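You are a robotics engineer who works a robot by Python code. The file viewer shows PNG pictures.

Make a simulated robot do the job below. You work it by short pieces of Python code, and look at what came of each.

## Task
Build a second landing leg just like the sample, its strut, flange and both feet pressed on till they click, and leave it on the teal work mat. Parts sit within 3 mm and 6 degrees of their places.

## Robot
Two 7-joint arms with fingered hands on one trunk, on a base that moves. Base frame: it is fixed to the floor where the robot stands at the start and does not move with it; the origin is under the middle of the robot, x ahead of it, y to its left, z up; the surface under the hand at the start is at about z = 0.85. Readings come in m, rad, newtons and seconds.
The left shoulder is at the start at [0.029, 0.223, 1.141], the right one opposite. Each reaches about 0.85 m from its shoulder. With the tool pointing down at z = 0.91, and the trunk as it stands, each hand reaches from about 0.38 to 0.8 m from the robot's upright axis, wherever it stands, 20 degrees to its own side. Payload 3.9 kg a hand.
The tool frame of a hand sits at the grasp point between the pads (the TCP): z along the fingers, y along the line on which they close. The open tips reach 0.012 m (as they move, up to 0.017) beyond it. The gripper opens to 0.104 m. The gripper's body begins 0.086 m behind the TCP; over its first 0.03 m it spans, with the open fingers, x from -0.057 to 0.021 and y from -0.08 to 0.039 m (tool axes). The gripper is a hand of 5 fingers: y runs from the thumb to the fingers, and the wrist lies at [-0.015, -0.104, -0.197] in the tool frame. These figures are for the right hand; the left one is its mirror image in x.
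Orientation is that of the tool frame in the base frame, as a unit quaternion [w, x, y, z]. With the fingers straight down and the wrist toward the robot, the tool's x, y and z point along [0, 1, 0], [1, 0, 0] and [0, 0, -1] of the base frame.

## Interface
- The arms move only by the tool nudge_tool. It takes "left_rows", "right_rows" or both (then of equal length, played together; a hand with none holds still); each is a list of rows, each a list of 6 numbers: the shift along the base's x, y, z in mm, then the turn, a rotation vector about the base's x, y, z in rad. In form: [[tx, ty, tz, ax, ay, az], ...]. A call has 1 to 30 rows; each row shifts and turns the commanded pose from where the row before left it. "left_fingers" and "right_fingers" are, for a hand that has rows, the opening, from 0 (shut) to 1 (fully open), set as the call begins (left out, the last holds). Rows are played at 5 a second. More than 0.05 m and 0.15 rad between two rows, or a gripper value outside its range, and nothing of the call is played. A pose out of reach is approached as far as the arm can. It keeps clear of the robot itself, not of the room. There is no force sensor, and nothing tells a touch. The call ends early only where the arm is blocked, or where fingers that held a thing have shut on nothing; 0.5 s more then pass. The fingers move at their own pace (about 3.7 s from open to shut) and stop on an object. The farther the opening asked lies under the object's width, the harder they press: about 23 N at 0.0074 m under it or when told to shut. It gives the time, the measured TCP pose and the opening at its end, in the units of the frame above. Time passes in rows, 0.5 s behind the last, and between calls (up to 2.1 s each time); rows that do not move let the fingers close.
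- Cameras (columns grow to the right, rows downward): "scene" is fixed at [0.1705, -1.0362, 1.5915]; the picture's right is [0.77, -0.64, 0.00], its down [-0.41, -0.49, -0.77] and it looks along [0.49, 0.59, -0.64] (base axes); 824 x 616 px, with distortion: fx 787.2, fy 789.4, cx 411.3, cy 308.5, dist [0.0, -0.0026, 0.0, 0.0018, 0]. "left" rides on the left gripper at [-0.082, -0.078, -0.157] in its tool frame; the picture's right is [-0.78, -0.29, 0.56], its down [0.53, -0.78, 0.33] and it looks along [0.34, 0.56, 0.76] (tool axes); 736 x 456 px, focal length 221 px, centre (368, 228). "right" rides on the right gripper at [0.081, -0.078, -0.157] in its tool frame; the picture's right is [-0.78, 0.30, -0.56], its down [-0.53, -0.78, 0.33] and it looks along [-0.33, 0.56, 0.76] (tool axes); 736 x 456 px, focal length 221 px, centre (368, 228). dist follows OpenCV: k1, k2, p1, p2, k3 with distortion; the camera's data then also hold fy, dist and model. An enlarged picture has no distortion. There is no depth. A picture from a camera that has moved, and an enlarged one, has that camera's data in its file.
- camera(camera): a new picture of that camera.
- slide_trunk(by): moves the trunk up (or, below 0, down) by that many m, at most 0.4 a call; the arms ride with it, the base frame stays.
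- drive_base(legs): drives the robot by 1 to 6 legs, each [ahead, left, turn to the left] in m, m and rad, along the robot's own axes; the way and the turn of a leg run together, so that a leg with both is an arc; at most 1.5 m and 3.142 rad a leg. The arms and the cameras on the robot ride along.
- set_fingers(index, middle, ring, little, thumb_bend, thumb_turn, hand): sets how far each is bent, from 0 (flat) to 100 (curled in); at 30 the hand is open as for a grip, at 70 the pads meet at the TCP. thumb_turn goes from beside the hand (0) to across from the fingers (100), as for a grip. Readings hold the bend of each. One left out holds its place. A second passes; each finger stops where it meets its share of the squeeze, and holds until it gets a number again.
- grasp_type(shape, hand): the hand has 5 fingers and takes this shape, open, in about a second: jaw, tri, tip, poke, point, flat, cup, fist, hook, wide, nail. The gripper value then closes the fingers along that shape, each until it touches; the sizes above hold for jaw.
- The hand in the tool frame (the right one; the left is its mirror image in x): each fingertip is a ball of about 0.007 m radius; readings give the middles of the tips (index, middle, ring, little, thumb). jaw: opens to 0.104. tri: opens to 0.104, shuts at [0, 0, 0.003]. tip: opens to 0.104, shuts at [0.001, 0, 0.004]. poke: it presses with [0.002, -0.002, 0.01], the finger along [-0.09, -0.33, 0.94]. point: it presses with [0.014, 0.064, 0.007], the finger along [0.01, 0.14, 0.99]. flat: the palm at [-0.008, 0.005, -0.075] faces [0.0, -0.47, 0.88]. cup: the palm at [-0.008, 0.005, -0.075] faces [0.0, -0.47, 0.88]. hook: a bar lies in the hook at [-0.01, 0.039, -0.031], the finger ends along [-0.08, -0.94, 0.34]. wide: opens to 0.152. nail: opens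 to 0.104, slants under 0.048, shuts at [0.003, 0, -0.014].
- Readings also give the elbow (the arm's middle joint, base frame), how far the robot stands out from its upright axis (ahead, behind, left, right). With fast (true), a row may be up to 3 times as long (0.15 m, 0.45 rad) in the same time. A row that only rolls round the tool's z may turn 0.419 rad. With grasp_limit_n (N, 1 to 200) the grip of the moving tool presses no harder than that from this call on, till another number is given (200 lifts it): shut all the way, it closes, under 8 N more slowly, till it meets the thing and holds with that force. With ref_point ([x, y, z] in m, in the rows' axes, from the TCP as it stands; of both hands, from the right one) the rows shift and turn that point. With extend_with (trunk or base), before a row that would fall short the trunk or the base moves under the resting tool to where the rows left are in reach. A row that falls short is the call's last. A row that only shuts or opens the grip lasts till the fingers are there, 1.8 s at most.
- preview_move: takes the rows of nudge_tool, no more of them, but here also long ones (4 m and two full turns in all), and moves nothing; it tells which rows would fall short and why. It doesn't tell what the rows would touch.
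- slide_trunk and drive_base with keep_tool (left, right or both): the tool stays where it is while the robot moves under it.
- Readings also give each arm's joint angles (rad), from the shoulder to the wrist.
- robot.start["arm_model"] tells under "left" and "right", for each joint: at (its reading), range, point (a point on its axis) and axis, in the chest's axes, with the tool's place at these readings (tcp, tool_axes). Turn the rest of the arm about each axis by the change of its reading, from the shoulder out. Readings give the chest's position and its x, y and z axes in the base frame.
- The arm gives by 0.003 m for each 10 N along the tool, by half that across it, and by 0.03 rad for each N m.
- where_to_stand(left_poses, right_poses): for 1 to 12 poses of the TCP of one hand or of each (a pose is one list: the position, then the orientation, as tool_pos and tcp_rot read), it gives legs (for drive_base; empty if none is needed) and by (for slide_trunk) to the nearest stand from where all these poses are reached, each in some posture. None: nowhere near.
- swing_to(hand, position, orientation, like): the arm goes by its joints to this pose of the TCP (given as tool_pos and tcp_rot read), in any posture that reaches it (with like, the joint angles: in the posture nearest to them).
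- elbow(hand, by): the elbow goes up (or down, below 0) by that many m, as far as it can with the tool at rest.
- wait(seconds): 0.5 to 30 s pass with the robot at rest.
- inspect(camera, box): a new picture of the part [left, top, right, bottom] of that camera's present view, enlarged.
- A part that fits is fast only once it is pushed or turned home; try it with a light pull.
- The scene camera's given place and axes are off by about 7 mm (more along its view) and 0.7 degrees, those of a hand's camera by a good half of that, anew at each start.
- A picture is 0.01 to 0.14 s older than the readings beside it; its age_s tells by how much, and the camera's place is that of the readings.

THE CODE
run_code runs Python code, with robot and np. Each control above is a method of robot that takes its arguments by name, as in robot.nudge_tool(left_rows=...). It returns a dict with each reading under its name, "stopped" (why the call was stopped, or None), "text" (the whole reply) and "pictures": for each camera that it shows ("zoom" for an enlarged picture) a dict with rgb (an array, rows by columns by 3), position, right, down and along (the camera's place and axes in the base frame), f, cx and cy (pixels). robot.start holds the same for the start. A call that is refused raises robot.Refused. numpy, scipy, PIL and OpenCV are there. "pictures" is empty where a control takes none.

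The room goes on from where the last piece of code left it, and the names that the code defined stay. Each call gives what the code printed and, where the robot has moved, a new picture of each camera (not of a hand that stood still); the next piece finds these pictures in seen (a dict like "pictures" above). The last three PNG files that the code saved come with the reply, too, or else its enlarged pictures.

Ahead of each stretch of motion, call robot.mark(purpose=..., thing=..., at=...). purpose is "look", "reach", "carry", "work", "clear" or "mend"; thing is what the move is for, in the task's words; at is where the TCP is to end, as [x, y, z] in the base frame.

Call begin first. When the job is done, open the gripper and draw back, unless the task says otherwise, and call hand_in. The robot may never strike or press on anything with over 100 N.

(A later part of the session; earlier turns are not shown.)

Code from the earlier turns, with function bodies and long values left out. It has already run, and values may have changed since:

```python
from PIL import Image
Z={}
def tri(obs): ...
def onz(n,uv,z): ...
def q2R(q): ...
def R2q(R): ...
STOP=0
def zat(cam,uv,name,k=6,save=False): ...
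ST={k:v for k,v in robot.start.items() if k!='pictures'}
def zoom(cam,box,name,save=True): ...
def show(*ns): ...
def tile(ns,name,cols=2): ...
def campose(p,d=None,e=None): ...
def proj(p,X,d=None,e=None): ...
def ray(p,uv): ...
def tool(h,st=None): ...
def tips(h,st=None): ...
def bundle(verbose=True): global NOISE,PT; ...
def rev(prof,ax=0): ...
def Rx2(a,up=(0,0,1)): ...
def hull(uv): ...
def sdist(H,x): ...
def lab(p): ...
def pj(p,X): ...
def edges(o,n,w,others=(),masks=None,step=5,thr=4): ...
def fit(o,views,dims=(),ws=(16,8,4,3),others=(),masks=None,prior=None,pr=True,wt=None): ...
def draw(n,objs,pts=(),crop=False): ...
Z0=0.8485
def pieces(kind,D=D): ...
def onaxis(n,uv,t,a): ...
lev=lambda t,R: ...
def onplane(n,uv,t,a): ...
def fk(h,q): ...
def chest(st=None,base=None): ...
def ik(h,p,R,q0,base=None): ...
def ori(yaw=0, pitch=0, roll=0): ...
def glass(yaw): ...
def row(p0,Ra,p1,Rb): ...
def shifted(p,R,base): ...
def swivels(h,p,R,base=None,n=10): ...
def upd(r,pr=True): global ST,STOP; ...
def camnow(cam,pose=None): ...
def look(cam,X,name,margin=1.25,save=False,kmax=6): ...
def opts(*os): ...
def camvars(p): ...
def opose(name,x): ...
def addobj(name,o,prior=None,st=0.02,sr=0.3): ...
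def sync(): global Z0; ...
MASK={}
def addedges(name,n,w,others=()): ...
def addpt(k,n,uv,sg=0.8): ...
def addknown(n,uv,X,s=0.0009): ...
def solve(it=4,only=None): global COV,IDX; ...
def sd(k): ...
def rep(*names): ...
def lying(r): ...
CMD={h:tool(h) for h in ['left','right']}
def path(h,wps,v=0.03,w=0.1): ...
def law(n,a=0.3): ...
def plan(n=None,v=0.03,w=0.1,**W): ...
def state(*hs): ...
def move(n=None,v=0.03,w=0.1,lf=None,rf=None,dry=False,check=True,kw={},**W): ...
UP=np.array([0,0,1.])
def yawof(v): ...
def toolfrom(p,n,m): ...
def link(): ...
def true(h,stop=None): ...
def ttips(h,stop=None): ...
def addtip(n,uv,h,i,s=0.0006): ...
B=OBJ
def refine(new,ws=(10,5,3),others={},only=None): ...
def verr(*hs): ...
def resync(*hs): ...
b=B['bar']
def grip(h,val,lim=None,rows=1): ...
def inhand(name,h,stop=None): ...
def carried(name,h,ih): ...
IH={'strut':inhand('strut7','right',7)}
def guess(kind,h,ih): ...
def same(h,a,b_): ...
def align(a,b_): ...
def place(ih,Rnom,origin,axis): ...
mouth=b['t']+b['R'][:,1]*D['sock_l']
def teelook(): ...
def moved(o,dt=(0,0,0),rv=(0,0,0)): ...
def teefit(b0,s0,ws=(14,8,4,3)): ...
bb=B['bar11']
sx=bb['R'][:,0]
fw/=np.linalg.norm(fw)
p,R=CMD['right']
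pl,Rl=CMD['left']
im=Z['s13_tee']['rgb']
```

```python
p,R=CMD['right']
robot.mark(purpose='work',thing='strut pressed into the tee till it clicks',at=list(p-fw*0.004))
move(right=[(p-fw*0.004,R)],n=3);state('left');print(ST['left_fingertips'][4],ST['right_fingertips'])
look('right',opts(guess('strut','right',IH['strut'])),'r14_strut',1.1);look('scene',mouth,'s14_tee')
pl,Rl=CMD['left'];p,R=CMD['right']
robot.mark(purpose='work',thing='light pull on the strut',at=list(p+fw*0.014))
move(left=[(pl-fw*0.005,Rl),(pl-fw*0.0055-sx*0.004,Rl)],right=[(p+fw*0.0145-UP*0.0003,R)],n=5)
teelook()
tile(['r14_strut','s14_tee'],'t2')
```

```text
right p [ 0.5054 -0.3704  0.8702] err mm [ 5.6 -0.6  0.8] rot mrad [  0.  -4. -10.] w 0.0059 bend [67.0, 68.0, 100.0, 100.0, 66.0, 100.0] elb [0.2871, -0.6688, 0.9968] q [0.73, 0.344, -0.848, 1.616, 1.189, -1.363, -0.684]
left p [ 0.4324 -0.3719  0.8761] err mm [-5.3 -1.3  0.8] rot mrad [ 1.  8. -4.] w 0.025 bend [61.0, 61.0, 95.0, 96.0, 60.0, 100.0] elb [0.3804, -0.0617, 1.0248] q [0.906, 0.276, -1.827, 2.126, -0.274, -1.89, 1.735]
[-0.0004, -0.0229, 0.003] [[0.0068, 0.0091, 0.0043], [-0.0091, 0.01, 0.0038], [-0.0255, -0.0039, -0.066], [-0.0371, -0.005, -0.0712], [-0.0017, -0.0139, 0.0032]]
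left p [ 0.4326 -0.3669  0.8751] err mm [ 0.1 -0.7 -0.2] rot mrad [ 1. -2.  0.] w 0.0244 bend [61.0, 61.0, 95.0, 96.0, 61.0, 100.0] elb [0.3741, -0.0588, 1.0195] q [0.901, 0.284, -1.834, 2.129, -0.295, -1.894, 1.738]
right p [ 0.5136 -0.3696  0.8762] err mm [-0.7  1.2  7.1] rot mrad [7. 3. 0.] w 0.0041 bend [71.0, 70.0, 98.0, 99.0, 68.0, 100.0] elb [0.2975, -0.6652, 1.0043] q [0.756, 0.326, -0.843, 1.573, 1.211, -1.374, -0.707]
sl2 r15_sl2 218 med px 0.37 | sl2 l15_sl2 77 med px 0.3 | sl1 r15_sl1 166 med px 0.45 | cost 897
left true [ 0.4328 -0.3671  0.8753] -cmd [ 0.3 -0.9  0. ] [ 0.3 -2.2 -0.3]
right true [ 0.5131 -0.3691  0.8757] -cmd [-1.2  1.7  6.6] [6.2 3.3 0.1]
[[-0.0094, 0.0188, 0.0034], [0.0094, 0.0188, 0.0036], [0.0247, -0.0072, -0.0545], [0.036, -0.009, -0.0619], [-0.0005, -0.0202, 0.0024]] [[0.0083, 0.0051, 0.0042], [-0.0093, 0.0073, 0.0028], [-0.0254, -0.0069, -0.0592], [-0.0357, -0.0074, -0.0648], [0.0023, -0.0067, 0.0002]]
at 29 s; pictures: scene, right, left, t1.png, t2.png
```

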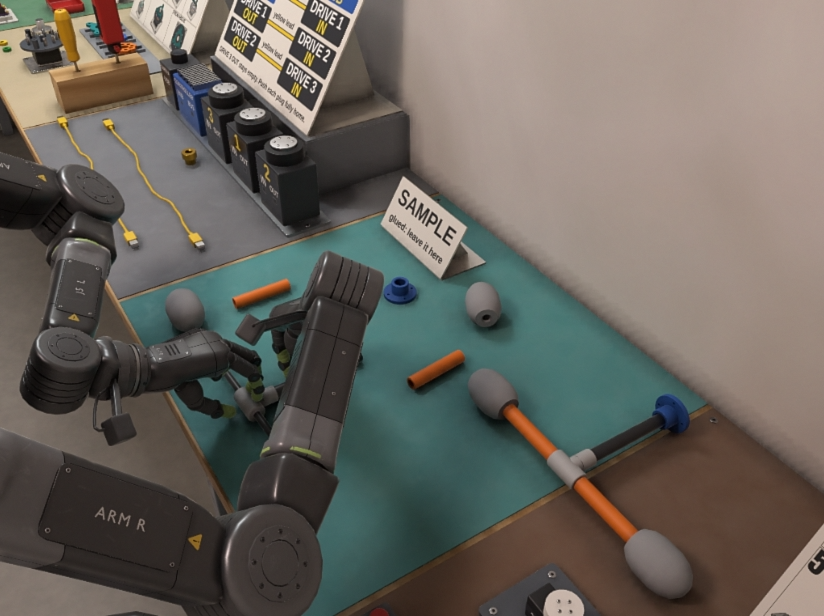

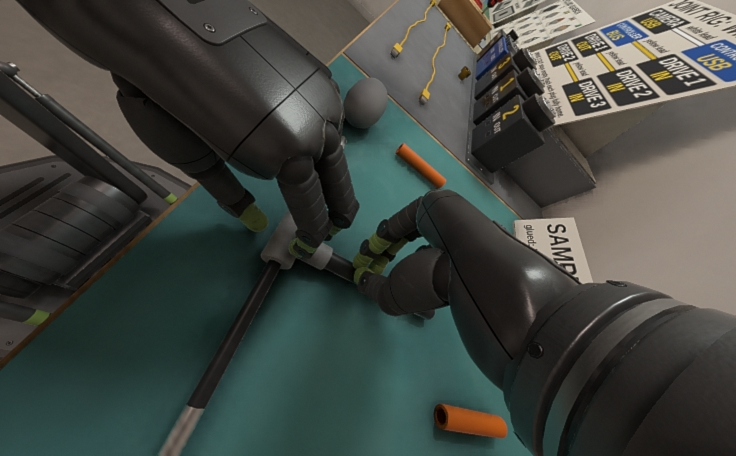

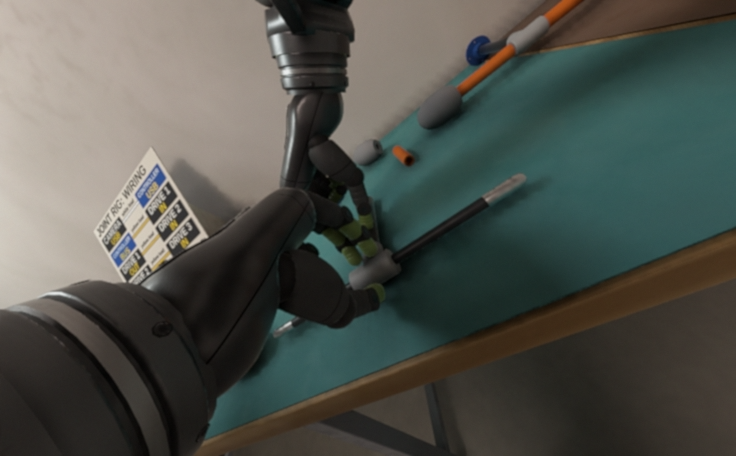

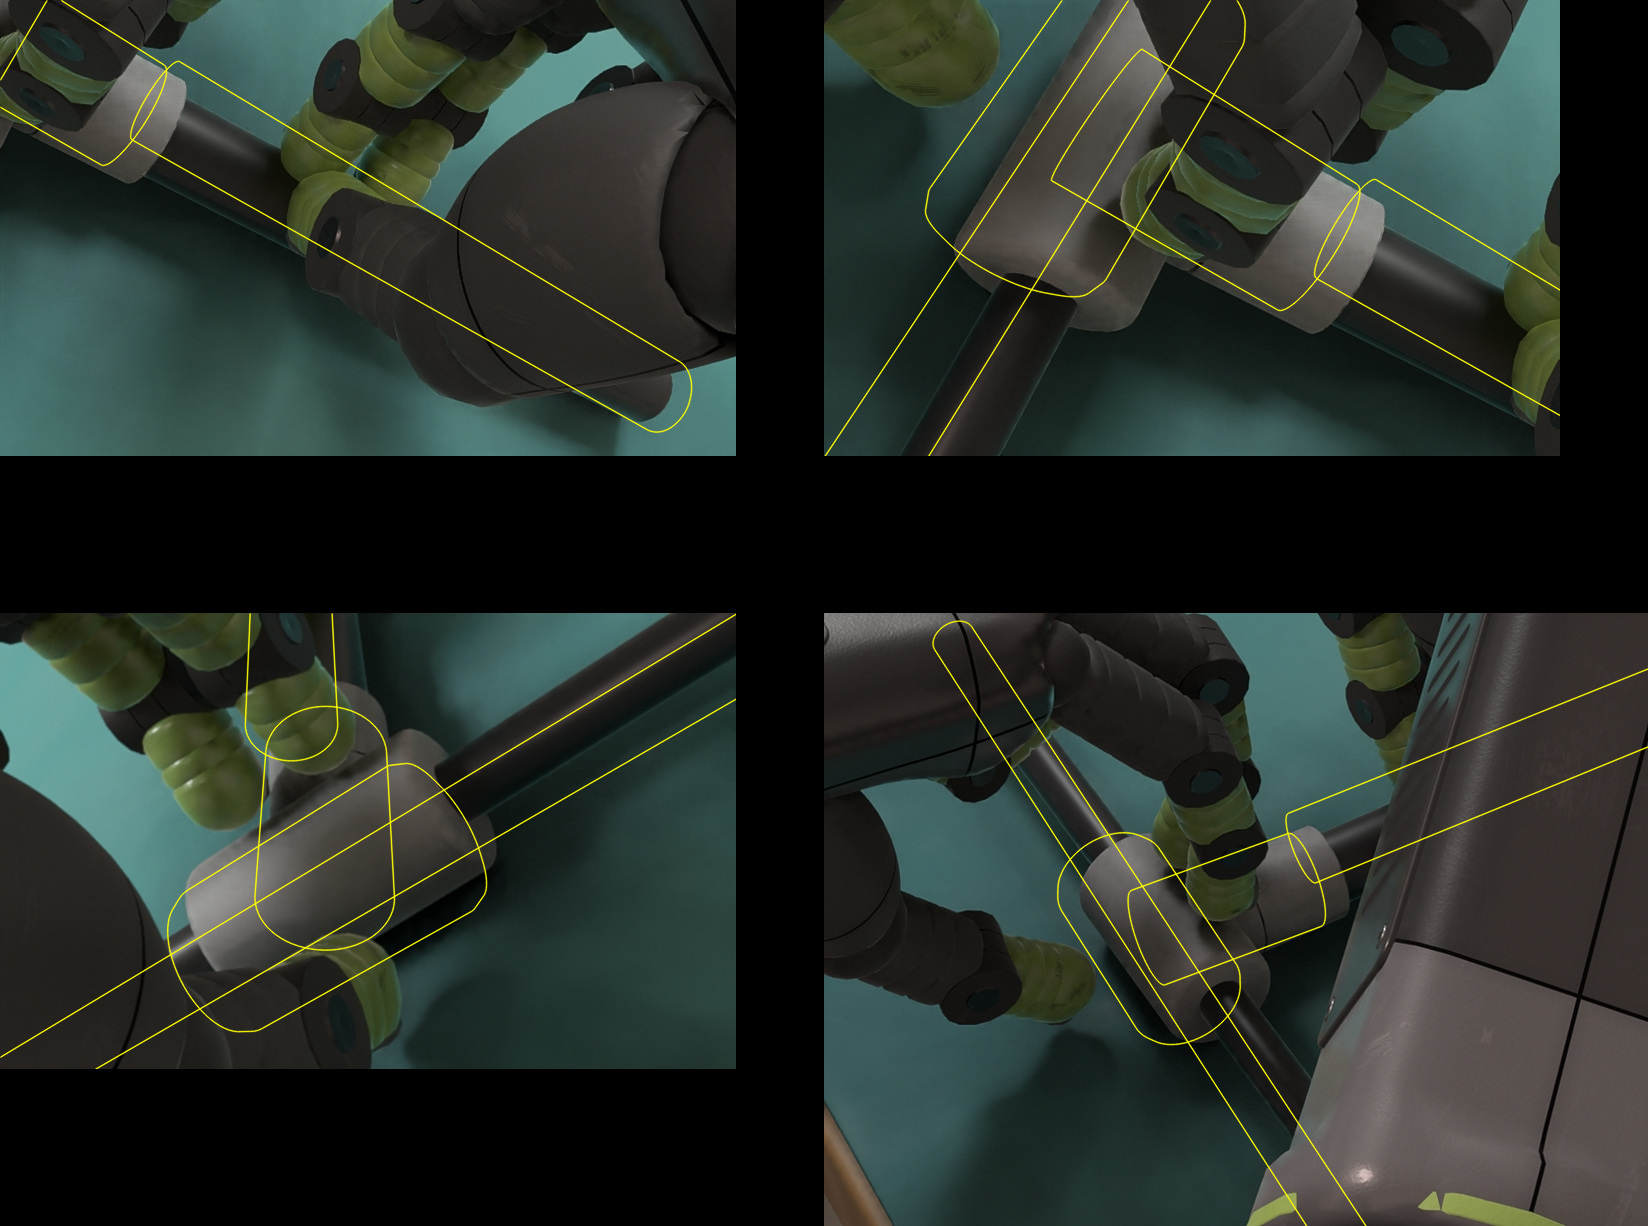

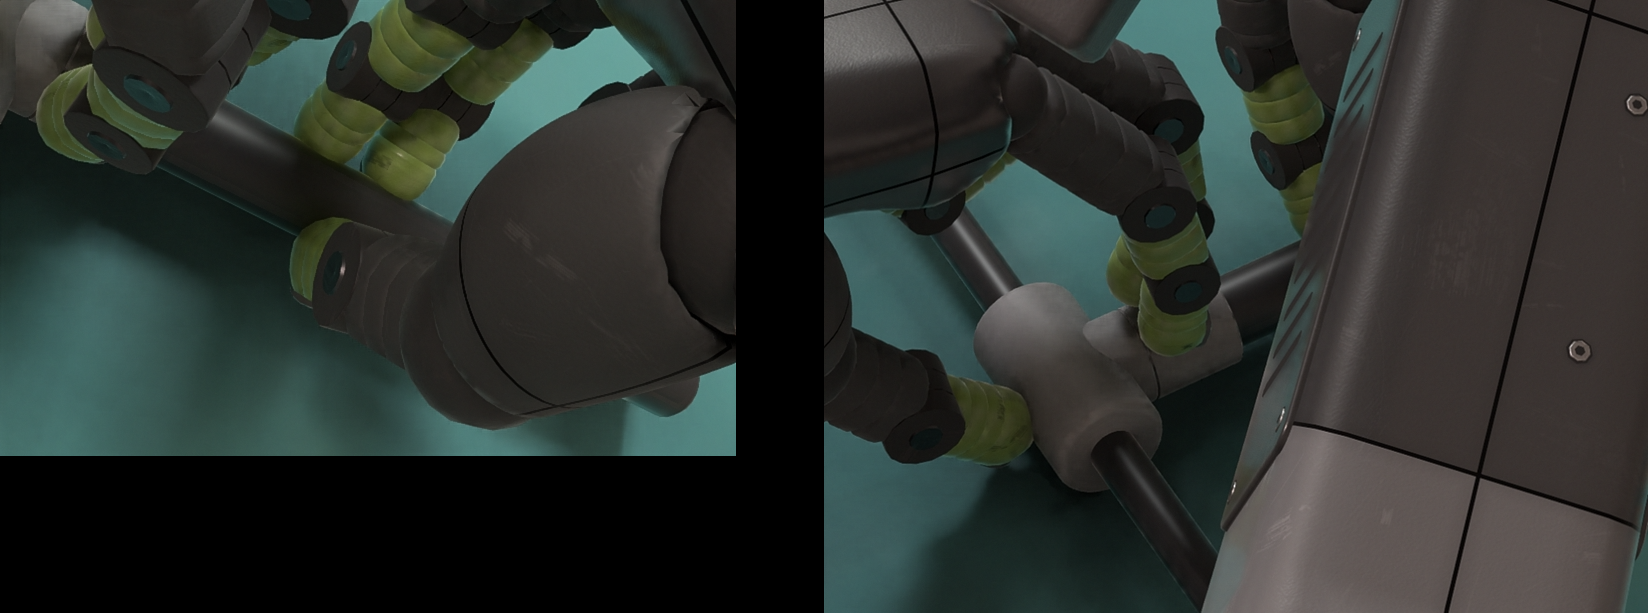

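```python
MASK['r15_tee']=[(320,0,736,170),(290,130,510,275),(0,0,180,115)];MASK['l15_tee']=[(0,0,335,70),(0,60,360,165),(0,0,265,222),(0,315,405,456),(0,240,170,456)]
MASK['r15_strut']=[(278,100,560,456),(445,0,736,372),(560,360,650,392),(0,0,140,135)]
MASK['s15_tee']=[(0,0,440,130),(0,0,240,160),(325,100,450,312),[(620,0),(824,0),(824,613),(470,613),(492,430)],(100,290,275,420)]
teefit(moved(B['bar11'],(.004,.001,0),(0,0,.04)),moved(B['strut11'],(.0015,.0025,0),(0,0.02,.025)),ws=(14,8,4,3))
```

```text
bar15 l15_tee 195 med px 0.34 | bar15 r15_tee 199 med px 0.27 | bar15 s15_tee 167 med px 0.32 | strut15 l15_tee 15 med px 0.07 | strut15 r15_strut 78 med px 0.15 | strut15 s15_tee 15 med px 0.1 | cost 937
bar15 t [ 0.4418 -0.3671  0.8626] ax [-0.056  -0.9984 -0.0005] [ 0.9977 -0.0559 -0.0374] sd [0.2 0.2 0.3 4.8 1.9 1.3]
strut15 t [ 0.4772 -0.3694  0.8616] ax [ 0.9982 -0.0543 -0.0257]  sd [ 1.3  0.3  0.3  1.  11.1  4.5]
in hand [ 0.035  -0.0039  0.0152] [-0.9989  0.0461 -0.0063] [-0.0049 -0.0021  0.015 ]
left true [ 0.4325 -0.367   0.8754] -cmd [ 0.1 -0.8  0.2] [ 0.3 -2.1 -0.6]
right true [ 0.513  -0.3691  0.8757] -cmd [-1.3  1.7  6.6] [ 6.   3.1 -0.1]
shoulder in bar frame [ 0.2953 35.5287  0.3045] [-0.0016  0.9999  0.0117]
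[[ 0.0105  0.008   0.0184]
 [-0.0083  0.0089  0.0182]
 [ 0.0002 -0.0264  0.0008]] [[-0.0075  0.0626  0.0115]
 [-0.0089  0.0803  0.013 ]
 [ 0.0046  0.068   0.0155]]
at 29 s; pictures: t2.png
```

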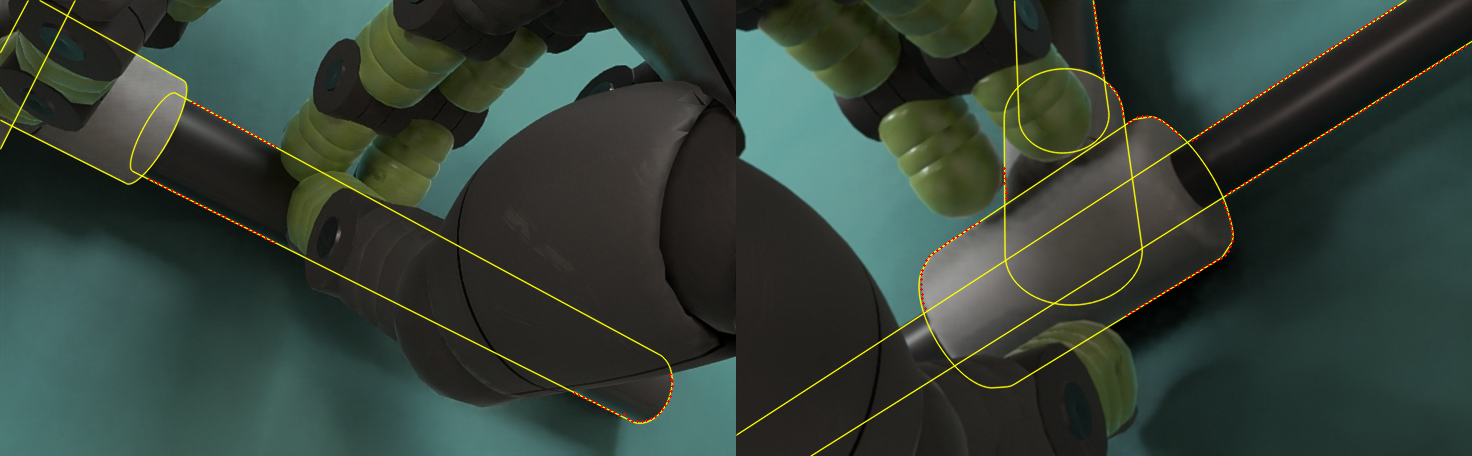

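```python
bb=B['bar15'];sx=bb['R'][:,0];fw=bb['R'][:,1]*[1,1,0];fw/=np.linalg.norm(fw)
resync('left');pl,Rl=CMD['left'];p,R=CMD['right']
gR=ori(yawof(fw)+90);gp=bb['t']+fw*0.072;gp[2]=Z0+0.034
robot.mark(purpose='mend',thing='strut (grip it anew, deeper)',at=list(gp))
move(right=[(gp,gR)],left=[(pl+fw*0.0075-UP*0.0018,Rl)],n=4,rf=0.3)
upd(robot.grasp_type(shape='jaw',hand='right'))
upd(robot.nudge_tool(left_rows=[[0]*6],right_rows=[[0]*6],left_fingers=0.0,right_fingers=0.3));state();print(ST['left_fingertips'],ST['right_fingertips'])
pl,Rl=CMD['left'];move(left=[(pl+UP*0.005,Rl)],n=3);print(ST['left_fingertips'],ST['right_fingertips'])
IH['strut']=(np.array([.036,0,.018]),IH['strut'][1]);teelook()
```

```text
right p [ 0.5135 -0.3708  0.8836] err mm [-0.2  0.3 -0.6] rot mrad [-6.  6. -8.] w 0.0306 bend [57.0, 58.0, 95.0, 96.0, 58.0, 100.0] elb [0.3011, -0.6643, 1.005] q [0.771, 0.332, -0.848, 1.597, 1.213, -1.393, -0.724]
left p [ 0.4408 -0.3684  0.8755] err mm [ 0.8 -1.   1.9] rot mrad [0. 0. 1.] w 0.024 bend [61.0, 60.0, 95.0, 96.0, 61.0, 100.0] elb [0.3786, -0.0568, 1.0215] q [0.906, 0.29, -1.824, 2.115, -0.288, -1.871, 1.733]
left p [ 0.4409 -0.3689  0.878 ] err mm [ 0.9 -1.5  4.4] rot mrad [ -2. -10.   3.] w 0.0104 bend [70.0, 63.0, 97.0, 98.0, 63.0, 100.0] elb [0.3786, -0.0568, 1.0215] q [0.909, 0.29, -1.822, 2.121, -0.291, -1.88, 1.731]
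right p [ 0.5135 -0.3708  0.8831] err mm [-0.2  0.3 -1.1] rot mrad [-6.  4. -8.] w 0.032 bend [58.0, 58.0, 58.0, 58.0, 58.0, 100.0] elb [0.3011, -0.6643, 1.005] q [0.771, 0.332, -0.848, 1.593, 1.213, -1.391, -0.726]
[[-0.0075, 0.0073, 0.0031], [0.0077, 0.013, 0.0064], [0.0256, -0.0063, -0.0576], [0.037, -0.0077, -0.0632], [0.0004, -0.0188, 0.0028]] [[0.0057, 0.0235, 0.0034], [-0.0112, 0.022, 0.0038], [-0.0271, 0.0242, 0.001], [-0.0432, 0.026, -0.0119], [0.0001, -0.0226, 0.0026]]
left p [ 0.4406 -0.3685  0.88  ] err mm [ 0.6 -1.1  1.4] rot mrad [ 1. -3. -0.] w 0.0089 bend [71.0, 69.0, 97.0, 98.0, 64.0, 100.0] elb [0.3772, -0.0581, 1.0239] q [0.911, 0.29, -1.815, 2.128, -0.281, -1.881, 1.723]
[[-0.0083, 0.0063, 0.0036], [0.0077, 0.0083, 0.0035], [0.0256, -0.0063, -0.0576], [0.037, -0.0077, -0.0632], [-0.0011, -0.013, 0.0019]] [[0.0057, 0.0235, 0.0034], [-0.0112, 0.022, 0.0038], [-0.0271, 0.0242, 0.001], [-0.0432, 0.026, -0.0119], [0.0001, -0.0226, 0.0026]]
sl2 r19_sl2 212 med px 0.36 | sl2 l19_sl2 80 med px 0.21 | sl1 r19_sl1 148 med px 0.41 | cost 967
left true [ 0.4407 -0.3687  0.8795] -cmd [ 0.7 -1.3  0.9] [ 0.4 -1.4  1.2]
right true [ 0.5136 -0.3705  0.8832] -cmd [-0.1  0.6 -1. ] [-4.9  5.4 -7. ]
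[[-0.0083, 0.0063, 0.0036], [0.0077, 0.0083, 0.0035], [0.0256, -0.0063, -0.0576], [0.037, -0.0077, -0.0632], [-0.0011, -0.013, 0.0019]] [[0.0057, 0.0235, 0.0034], [-0.0112, 0.022, 0.0038], [-0.0271, 0.0242, 0.001], [-0.0432, 0.026, -0.0119], [0.0001, -0.0226, 0.0026]]
at 36 s; pictures: scene, right, left, t1.png
```

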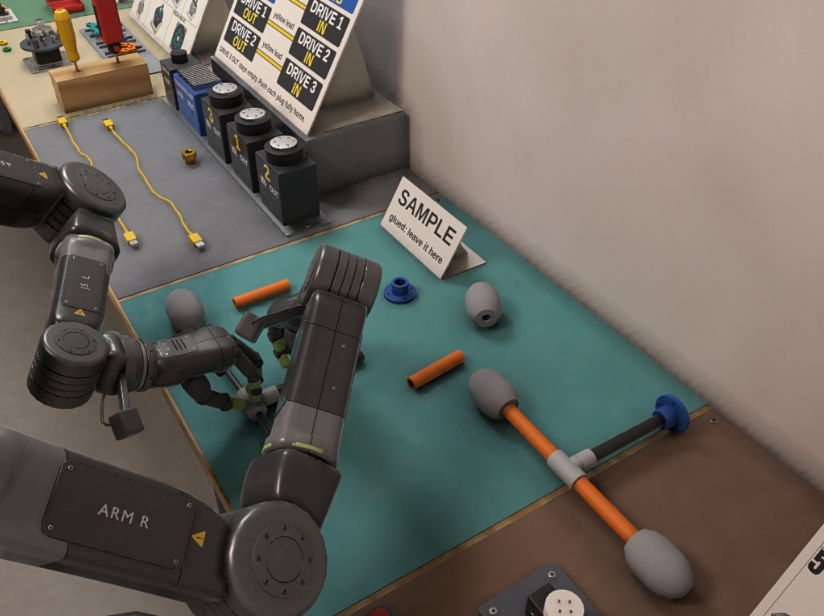

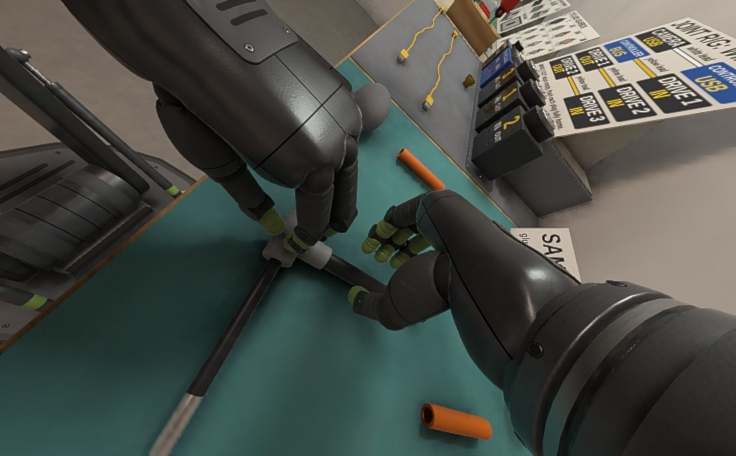

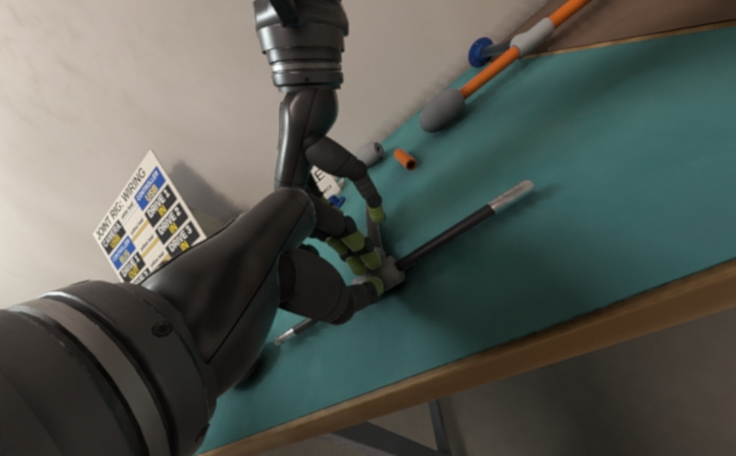

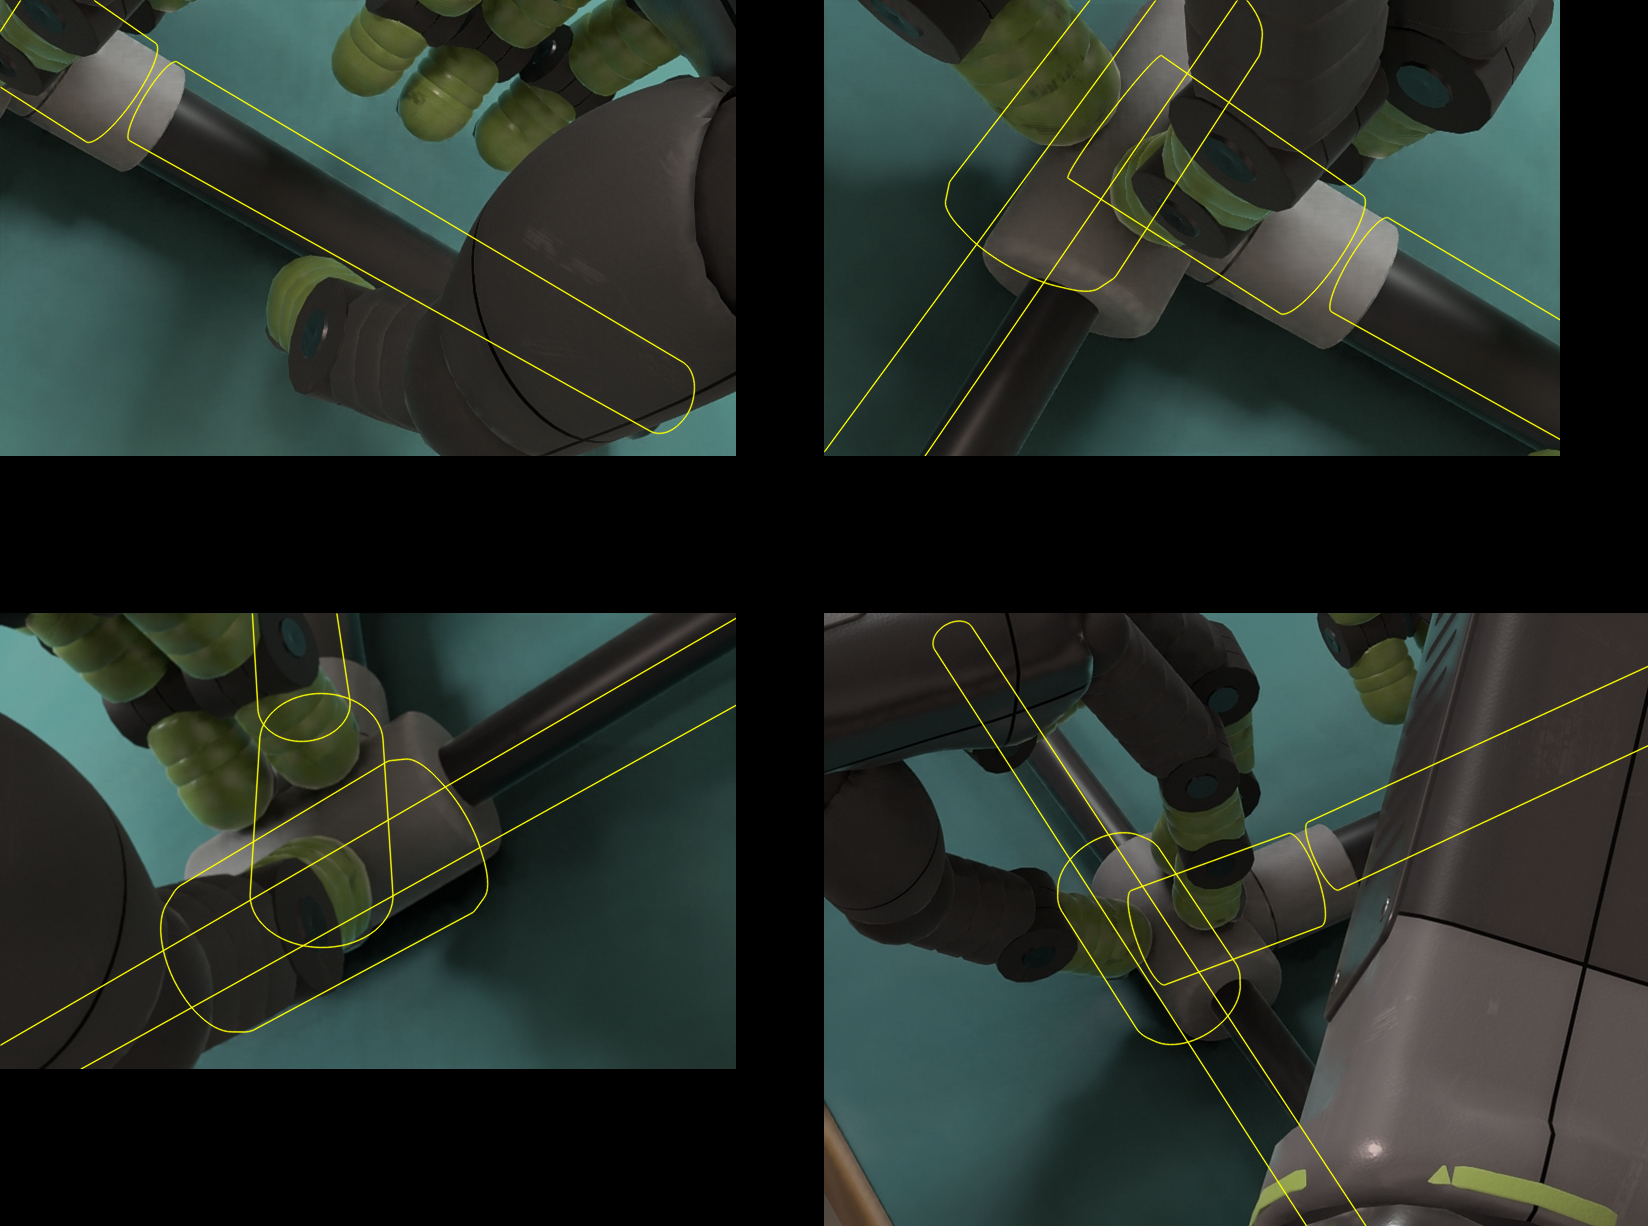

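```python
MASK['r19_tee']=[(340,0,736,170),(280,125,490,262),(0,0,300,150)];MASK['l19_tee']=[(0,0,335,70),(0,60,365,180),(0,0,278,222),(0,218,378,456)]
MASK['r19_strut']=[(262,250,736,456),(445,0,736,456),(0,0,130,100)]
MASK['s19_tee']=[(0,0,440,130),(0,0,240,160),(325,100,440,322),[(620,0),(824,0),(824,613),(470,613),(495,410)],(100,260,332,370)]
teefit(moved(B['bar15'],(.0025,-.001,0)),moved(B['strut15'],(.0025,-.001,0)),ws=(12,6,4,3))
bb=B['bar19'];sx=bb['R'][:,0];fw=bb['R'][:,1]*[1,1,0];fw/=np.linalg.norm(fw);print(Z0)
resync('right');gR=ori(yawof(fw)+90,0,2.5);print(gR[:,0]);gp=bb['t']+fw*0.072+gR[:,1]*0.001;gp[2]=Z0+0.0118
move(right=[(gp,gR)],n=5)
IH['strut']=(np.array([.036,0,.003]),IH['strut'][1]);teelook()
```

```text
bar19 l19_tee 162 med px 0.37 | bar19 r19_tee 184 med px 0.3 | bar19 s19_tee 145 med px 0.27 | strut19 l19_tee 10 med px 0.06 | strut19 r19_strut 95 med px 0.13 | strut19 s19_tee 11 med px 0.07 | cost 1004
bar19 t [ 0.4439 -0.3681  0.8627] ax [-0.055  -0.9985  0.0007] [ 0.9978 -0.055  -0.0379] sd [0.2 0.2 0.3 5.2 2.3 1.4]
strut19 t [ 0.4798 -0.3703  0.8617] ax [ 0.9981 -0.0575 -0.0212]  sd [20.   1.2  0.6  1.  19.8  9.6]
in hand [ 0.0336 -0.0017  0.0217] [-0.9999  0.0053  0.0164] [-0.0064 -0.0015  0.0224]
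left true [ 0.4408 -0.3685  0.8797] -cmd [ 0.8 -1.1  1.1] [ 1.  -0.9  0.3]
right true [ 0.5135 -0.3705  0.8832] -cmd [-0.2  0.6 -1. ] [-4.7  5.1 -6.8]
shoulder in bar frame [ 0.2488 35.9263  0.3095] [0.0025 0.9999 0.0167]
[[ 0.0092  0.0032  0.0167]
 [-0.0067  0.0055  0.0178]
 [ 0.0012 -0.0143  0.0091]] [[-0.0249  0.0634  0.0194]
 [-0.0232  0.0803  0.0196]
 [ 0.0213  0.0686  0.0206]]
0.8502968209802371
[-0.9975  0.055   0.0436]
right p [ 0.5172 -0.372   0.8621] err mm [ 1.3 -1.   0. ] rot mrad [ 5. -6. -1.] w 0.032 bend [58.0, 58.0, 58.0, 58.0, 58.0, 100.0] elb [0.2987, -0.6608, 1.0003] q [0.757, 0.314, -0.85, 1.513, 1.237, -1.372, -0.789]
sl2 r20_sl2 237 med px 0.39 | sl2 l20_sl2 80 med px 0.19 | sl1 r20_sl1 171 med px 0.52 | cost 1039
left true [ 0.441  -0.3689  0.8798] -cmd [ 0.9 -1.6  1.2] [ 0.3 -1.3 -0.2]
right true [ 0.5172 -0.3709  0.8635] -cmd [1.4 0.1 1.4] [ 6.4 -6.  -0.5]
[[-0.0083, 0.0063, 0.0036], [0.01, 0.0066, 0.0045], [0.0256, -0.0063, -0.0576], [0.037, -0.0077, -0.0632], [-0.0001, -0.0127, 0.0022]] [[0.0057, 0.0235, 0.0034], [-0.0112, 0.022, 0.0038], [-0.0271, 0.0242, 0.001], [-0.0432, 0.026, -0.0119], [0.0001, -0.0226, 0.0026]]
at 37 s; pictures: scene, right, t2.png, t1.png
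```

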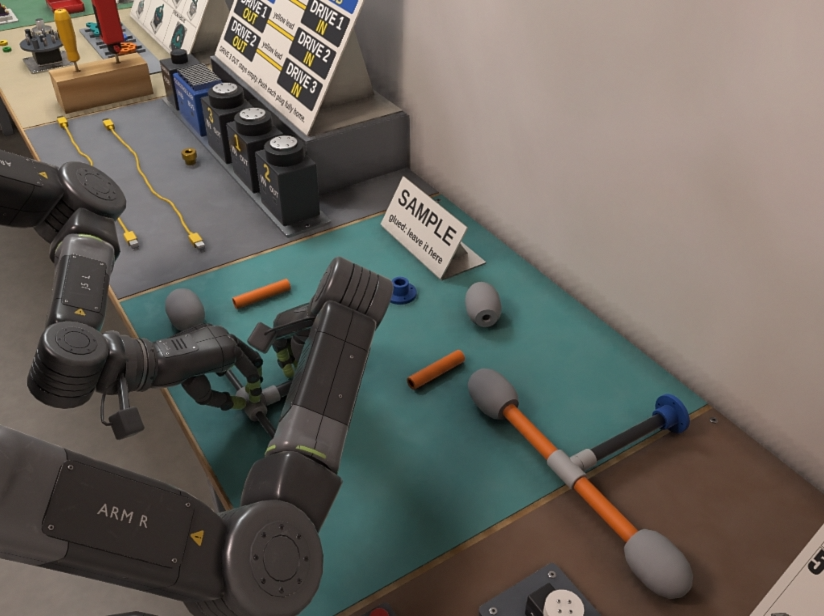

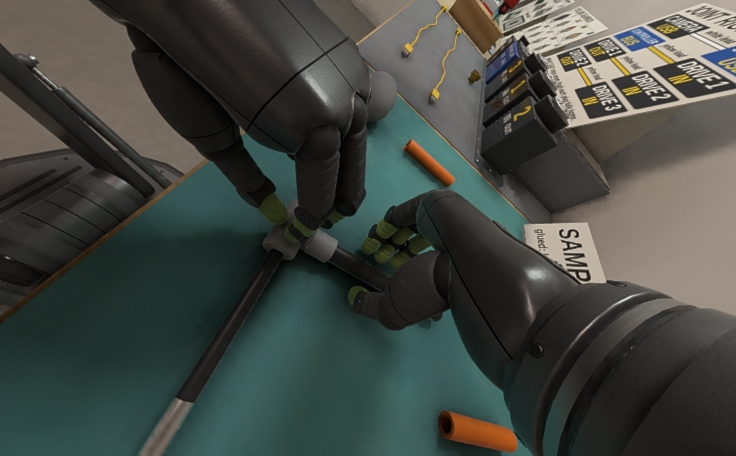

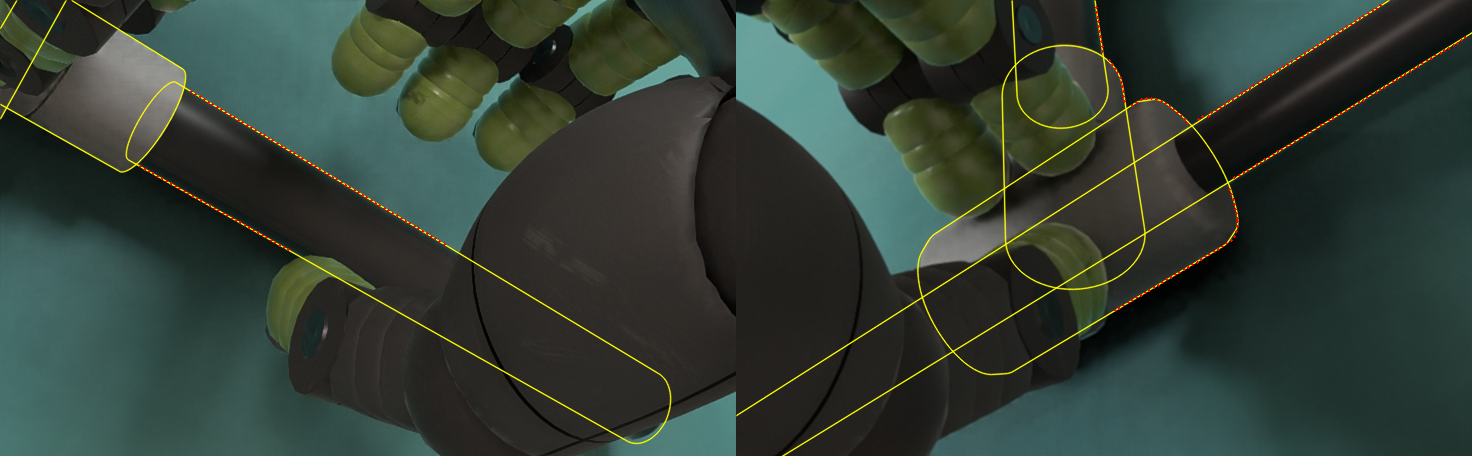

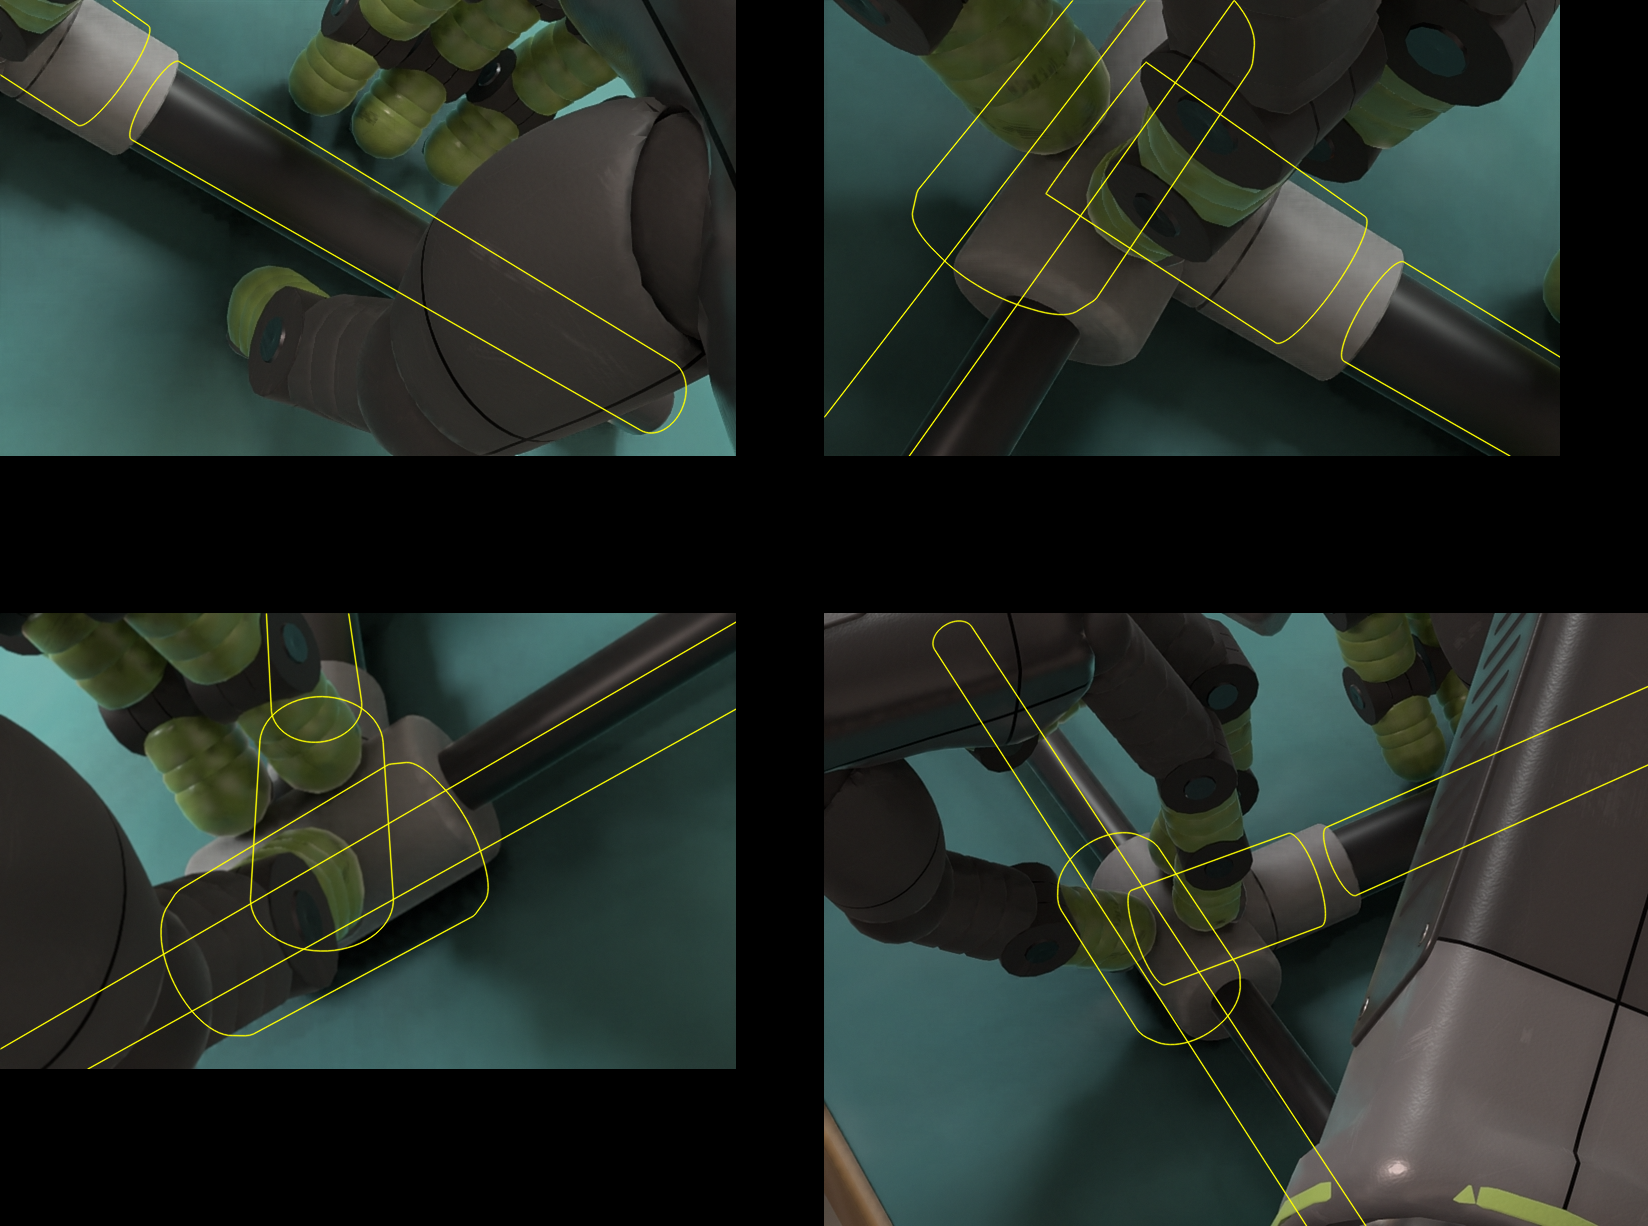

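```python
p,R=CMD['right'];move(right=[(p-UP*0.0015,R)],n=1)
grip('right',0.0)
p,R=CMD['right']
robot.mark(purpose='work',thing='light pull on the strut',at=list(p+fw*0.007))
move(right=[(p+fw*0.007+UP*0.001,R)],n=3);state('left')
teelook()
```

```text
right p [ 0.5166 -0.3701  0.8626] err mm [0.7 0.9 2. ] rot mrad [ 7. -6. -3.] w 0.0323 bend [58.0, 59.0, 58.0, 58.0, 57.0, 100.0] elb [0.2959, -0.6616, 1.0027] q [0.756, 0.314, -0.852, 1.513, 1.236, -1.37, -0.789]
right p [ 0.5164 -0.3705  0.863 ] err mm [0.5 0.5 2.4] rot mrad [7. 0. 3.] w 0.0079 bend [68.0, 68.0, 68.0, 71.0, 65.0, 100.0] elb [0.2983, -0.6607, 1.0048] q [0.761, 0.312, -0.852, 1.504, 1.243, -1.377, -0.796]
[[0.0061, 0.0092, 0.0025], [-0.0113, 0.0101, 0.0042], [-0.0273, 0.0109, -0.0001], [-0.0428, 0.0055, -0.0124], [0.0, -0.0138, 0.003]]
right p [ 0.5198 -0.3699  0.8616] err mm [-3.1  1.5  0. ] rot mrad [ 3. 10.  5.] w 0.007 bend [68.0, 68.0, 69.0, 71.0, 65.0, 100.0] elb [0.2997, -0.6565, 1.0046] q [0.771, 0.302, -0.852, 1.478, 1.25, -1.384, -0.805]
left p [ 0.4416 -0.3675  0.8797] err mm [ 1.6 -0.1  1.1] rot mrad [-0. -6.  2.] w 0.0089 bend [71.0, 69.0, 97.0, 98.0, 64.0, 100.0] elb [0.3772, -0.0581, 1.0239] q [0.913, 0.29, -1.813, 2.126, -0.283, -1.88, 1.724]
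sl2 r23_sl2 38 med px 1.56 | sl2 l23_sl2 80 med px 0.21 | sl1 r23_sl1 172 med px 0.78 | cost 1142
left true [ 0.4414 -0.3682  0.88  ] -cmd [ 1.4 -0.8  1.3] [-0.2 -5.7  1.6]
right true [ 0.519  -0.373   0.8633] -cmd [-3.8 -1.5  1.7] [4.8 8.5 3.5]
[[-0.0076, 0.0059, 0.003], [0.009, 0.0085, 0.0047], [0.0256, -0.0063, -0.0576], [0.037, -0.0077, -0.0632], [0.0005, -0.0114, 0.0007]] [[0.0077, 0.0104, 0.0045], [-0.0111, 0.0089, 0.0041], [-0.0283, 0.01, -0.0007], [-0.0428, 0.0055, -0.0124], [0.0009, -0.0154, 0.003]]
at 41 s; pictures: scene, right, t1.png
```

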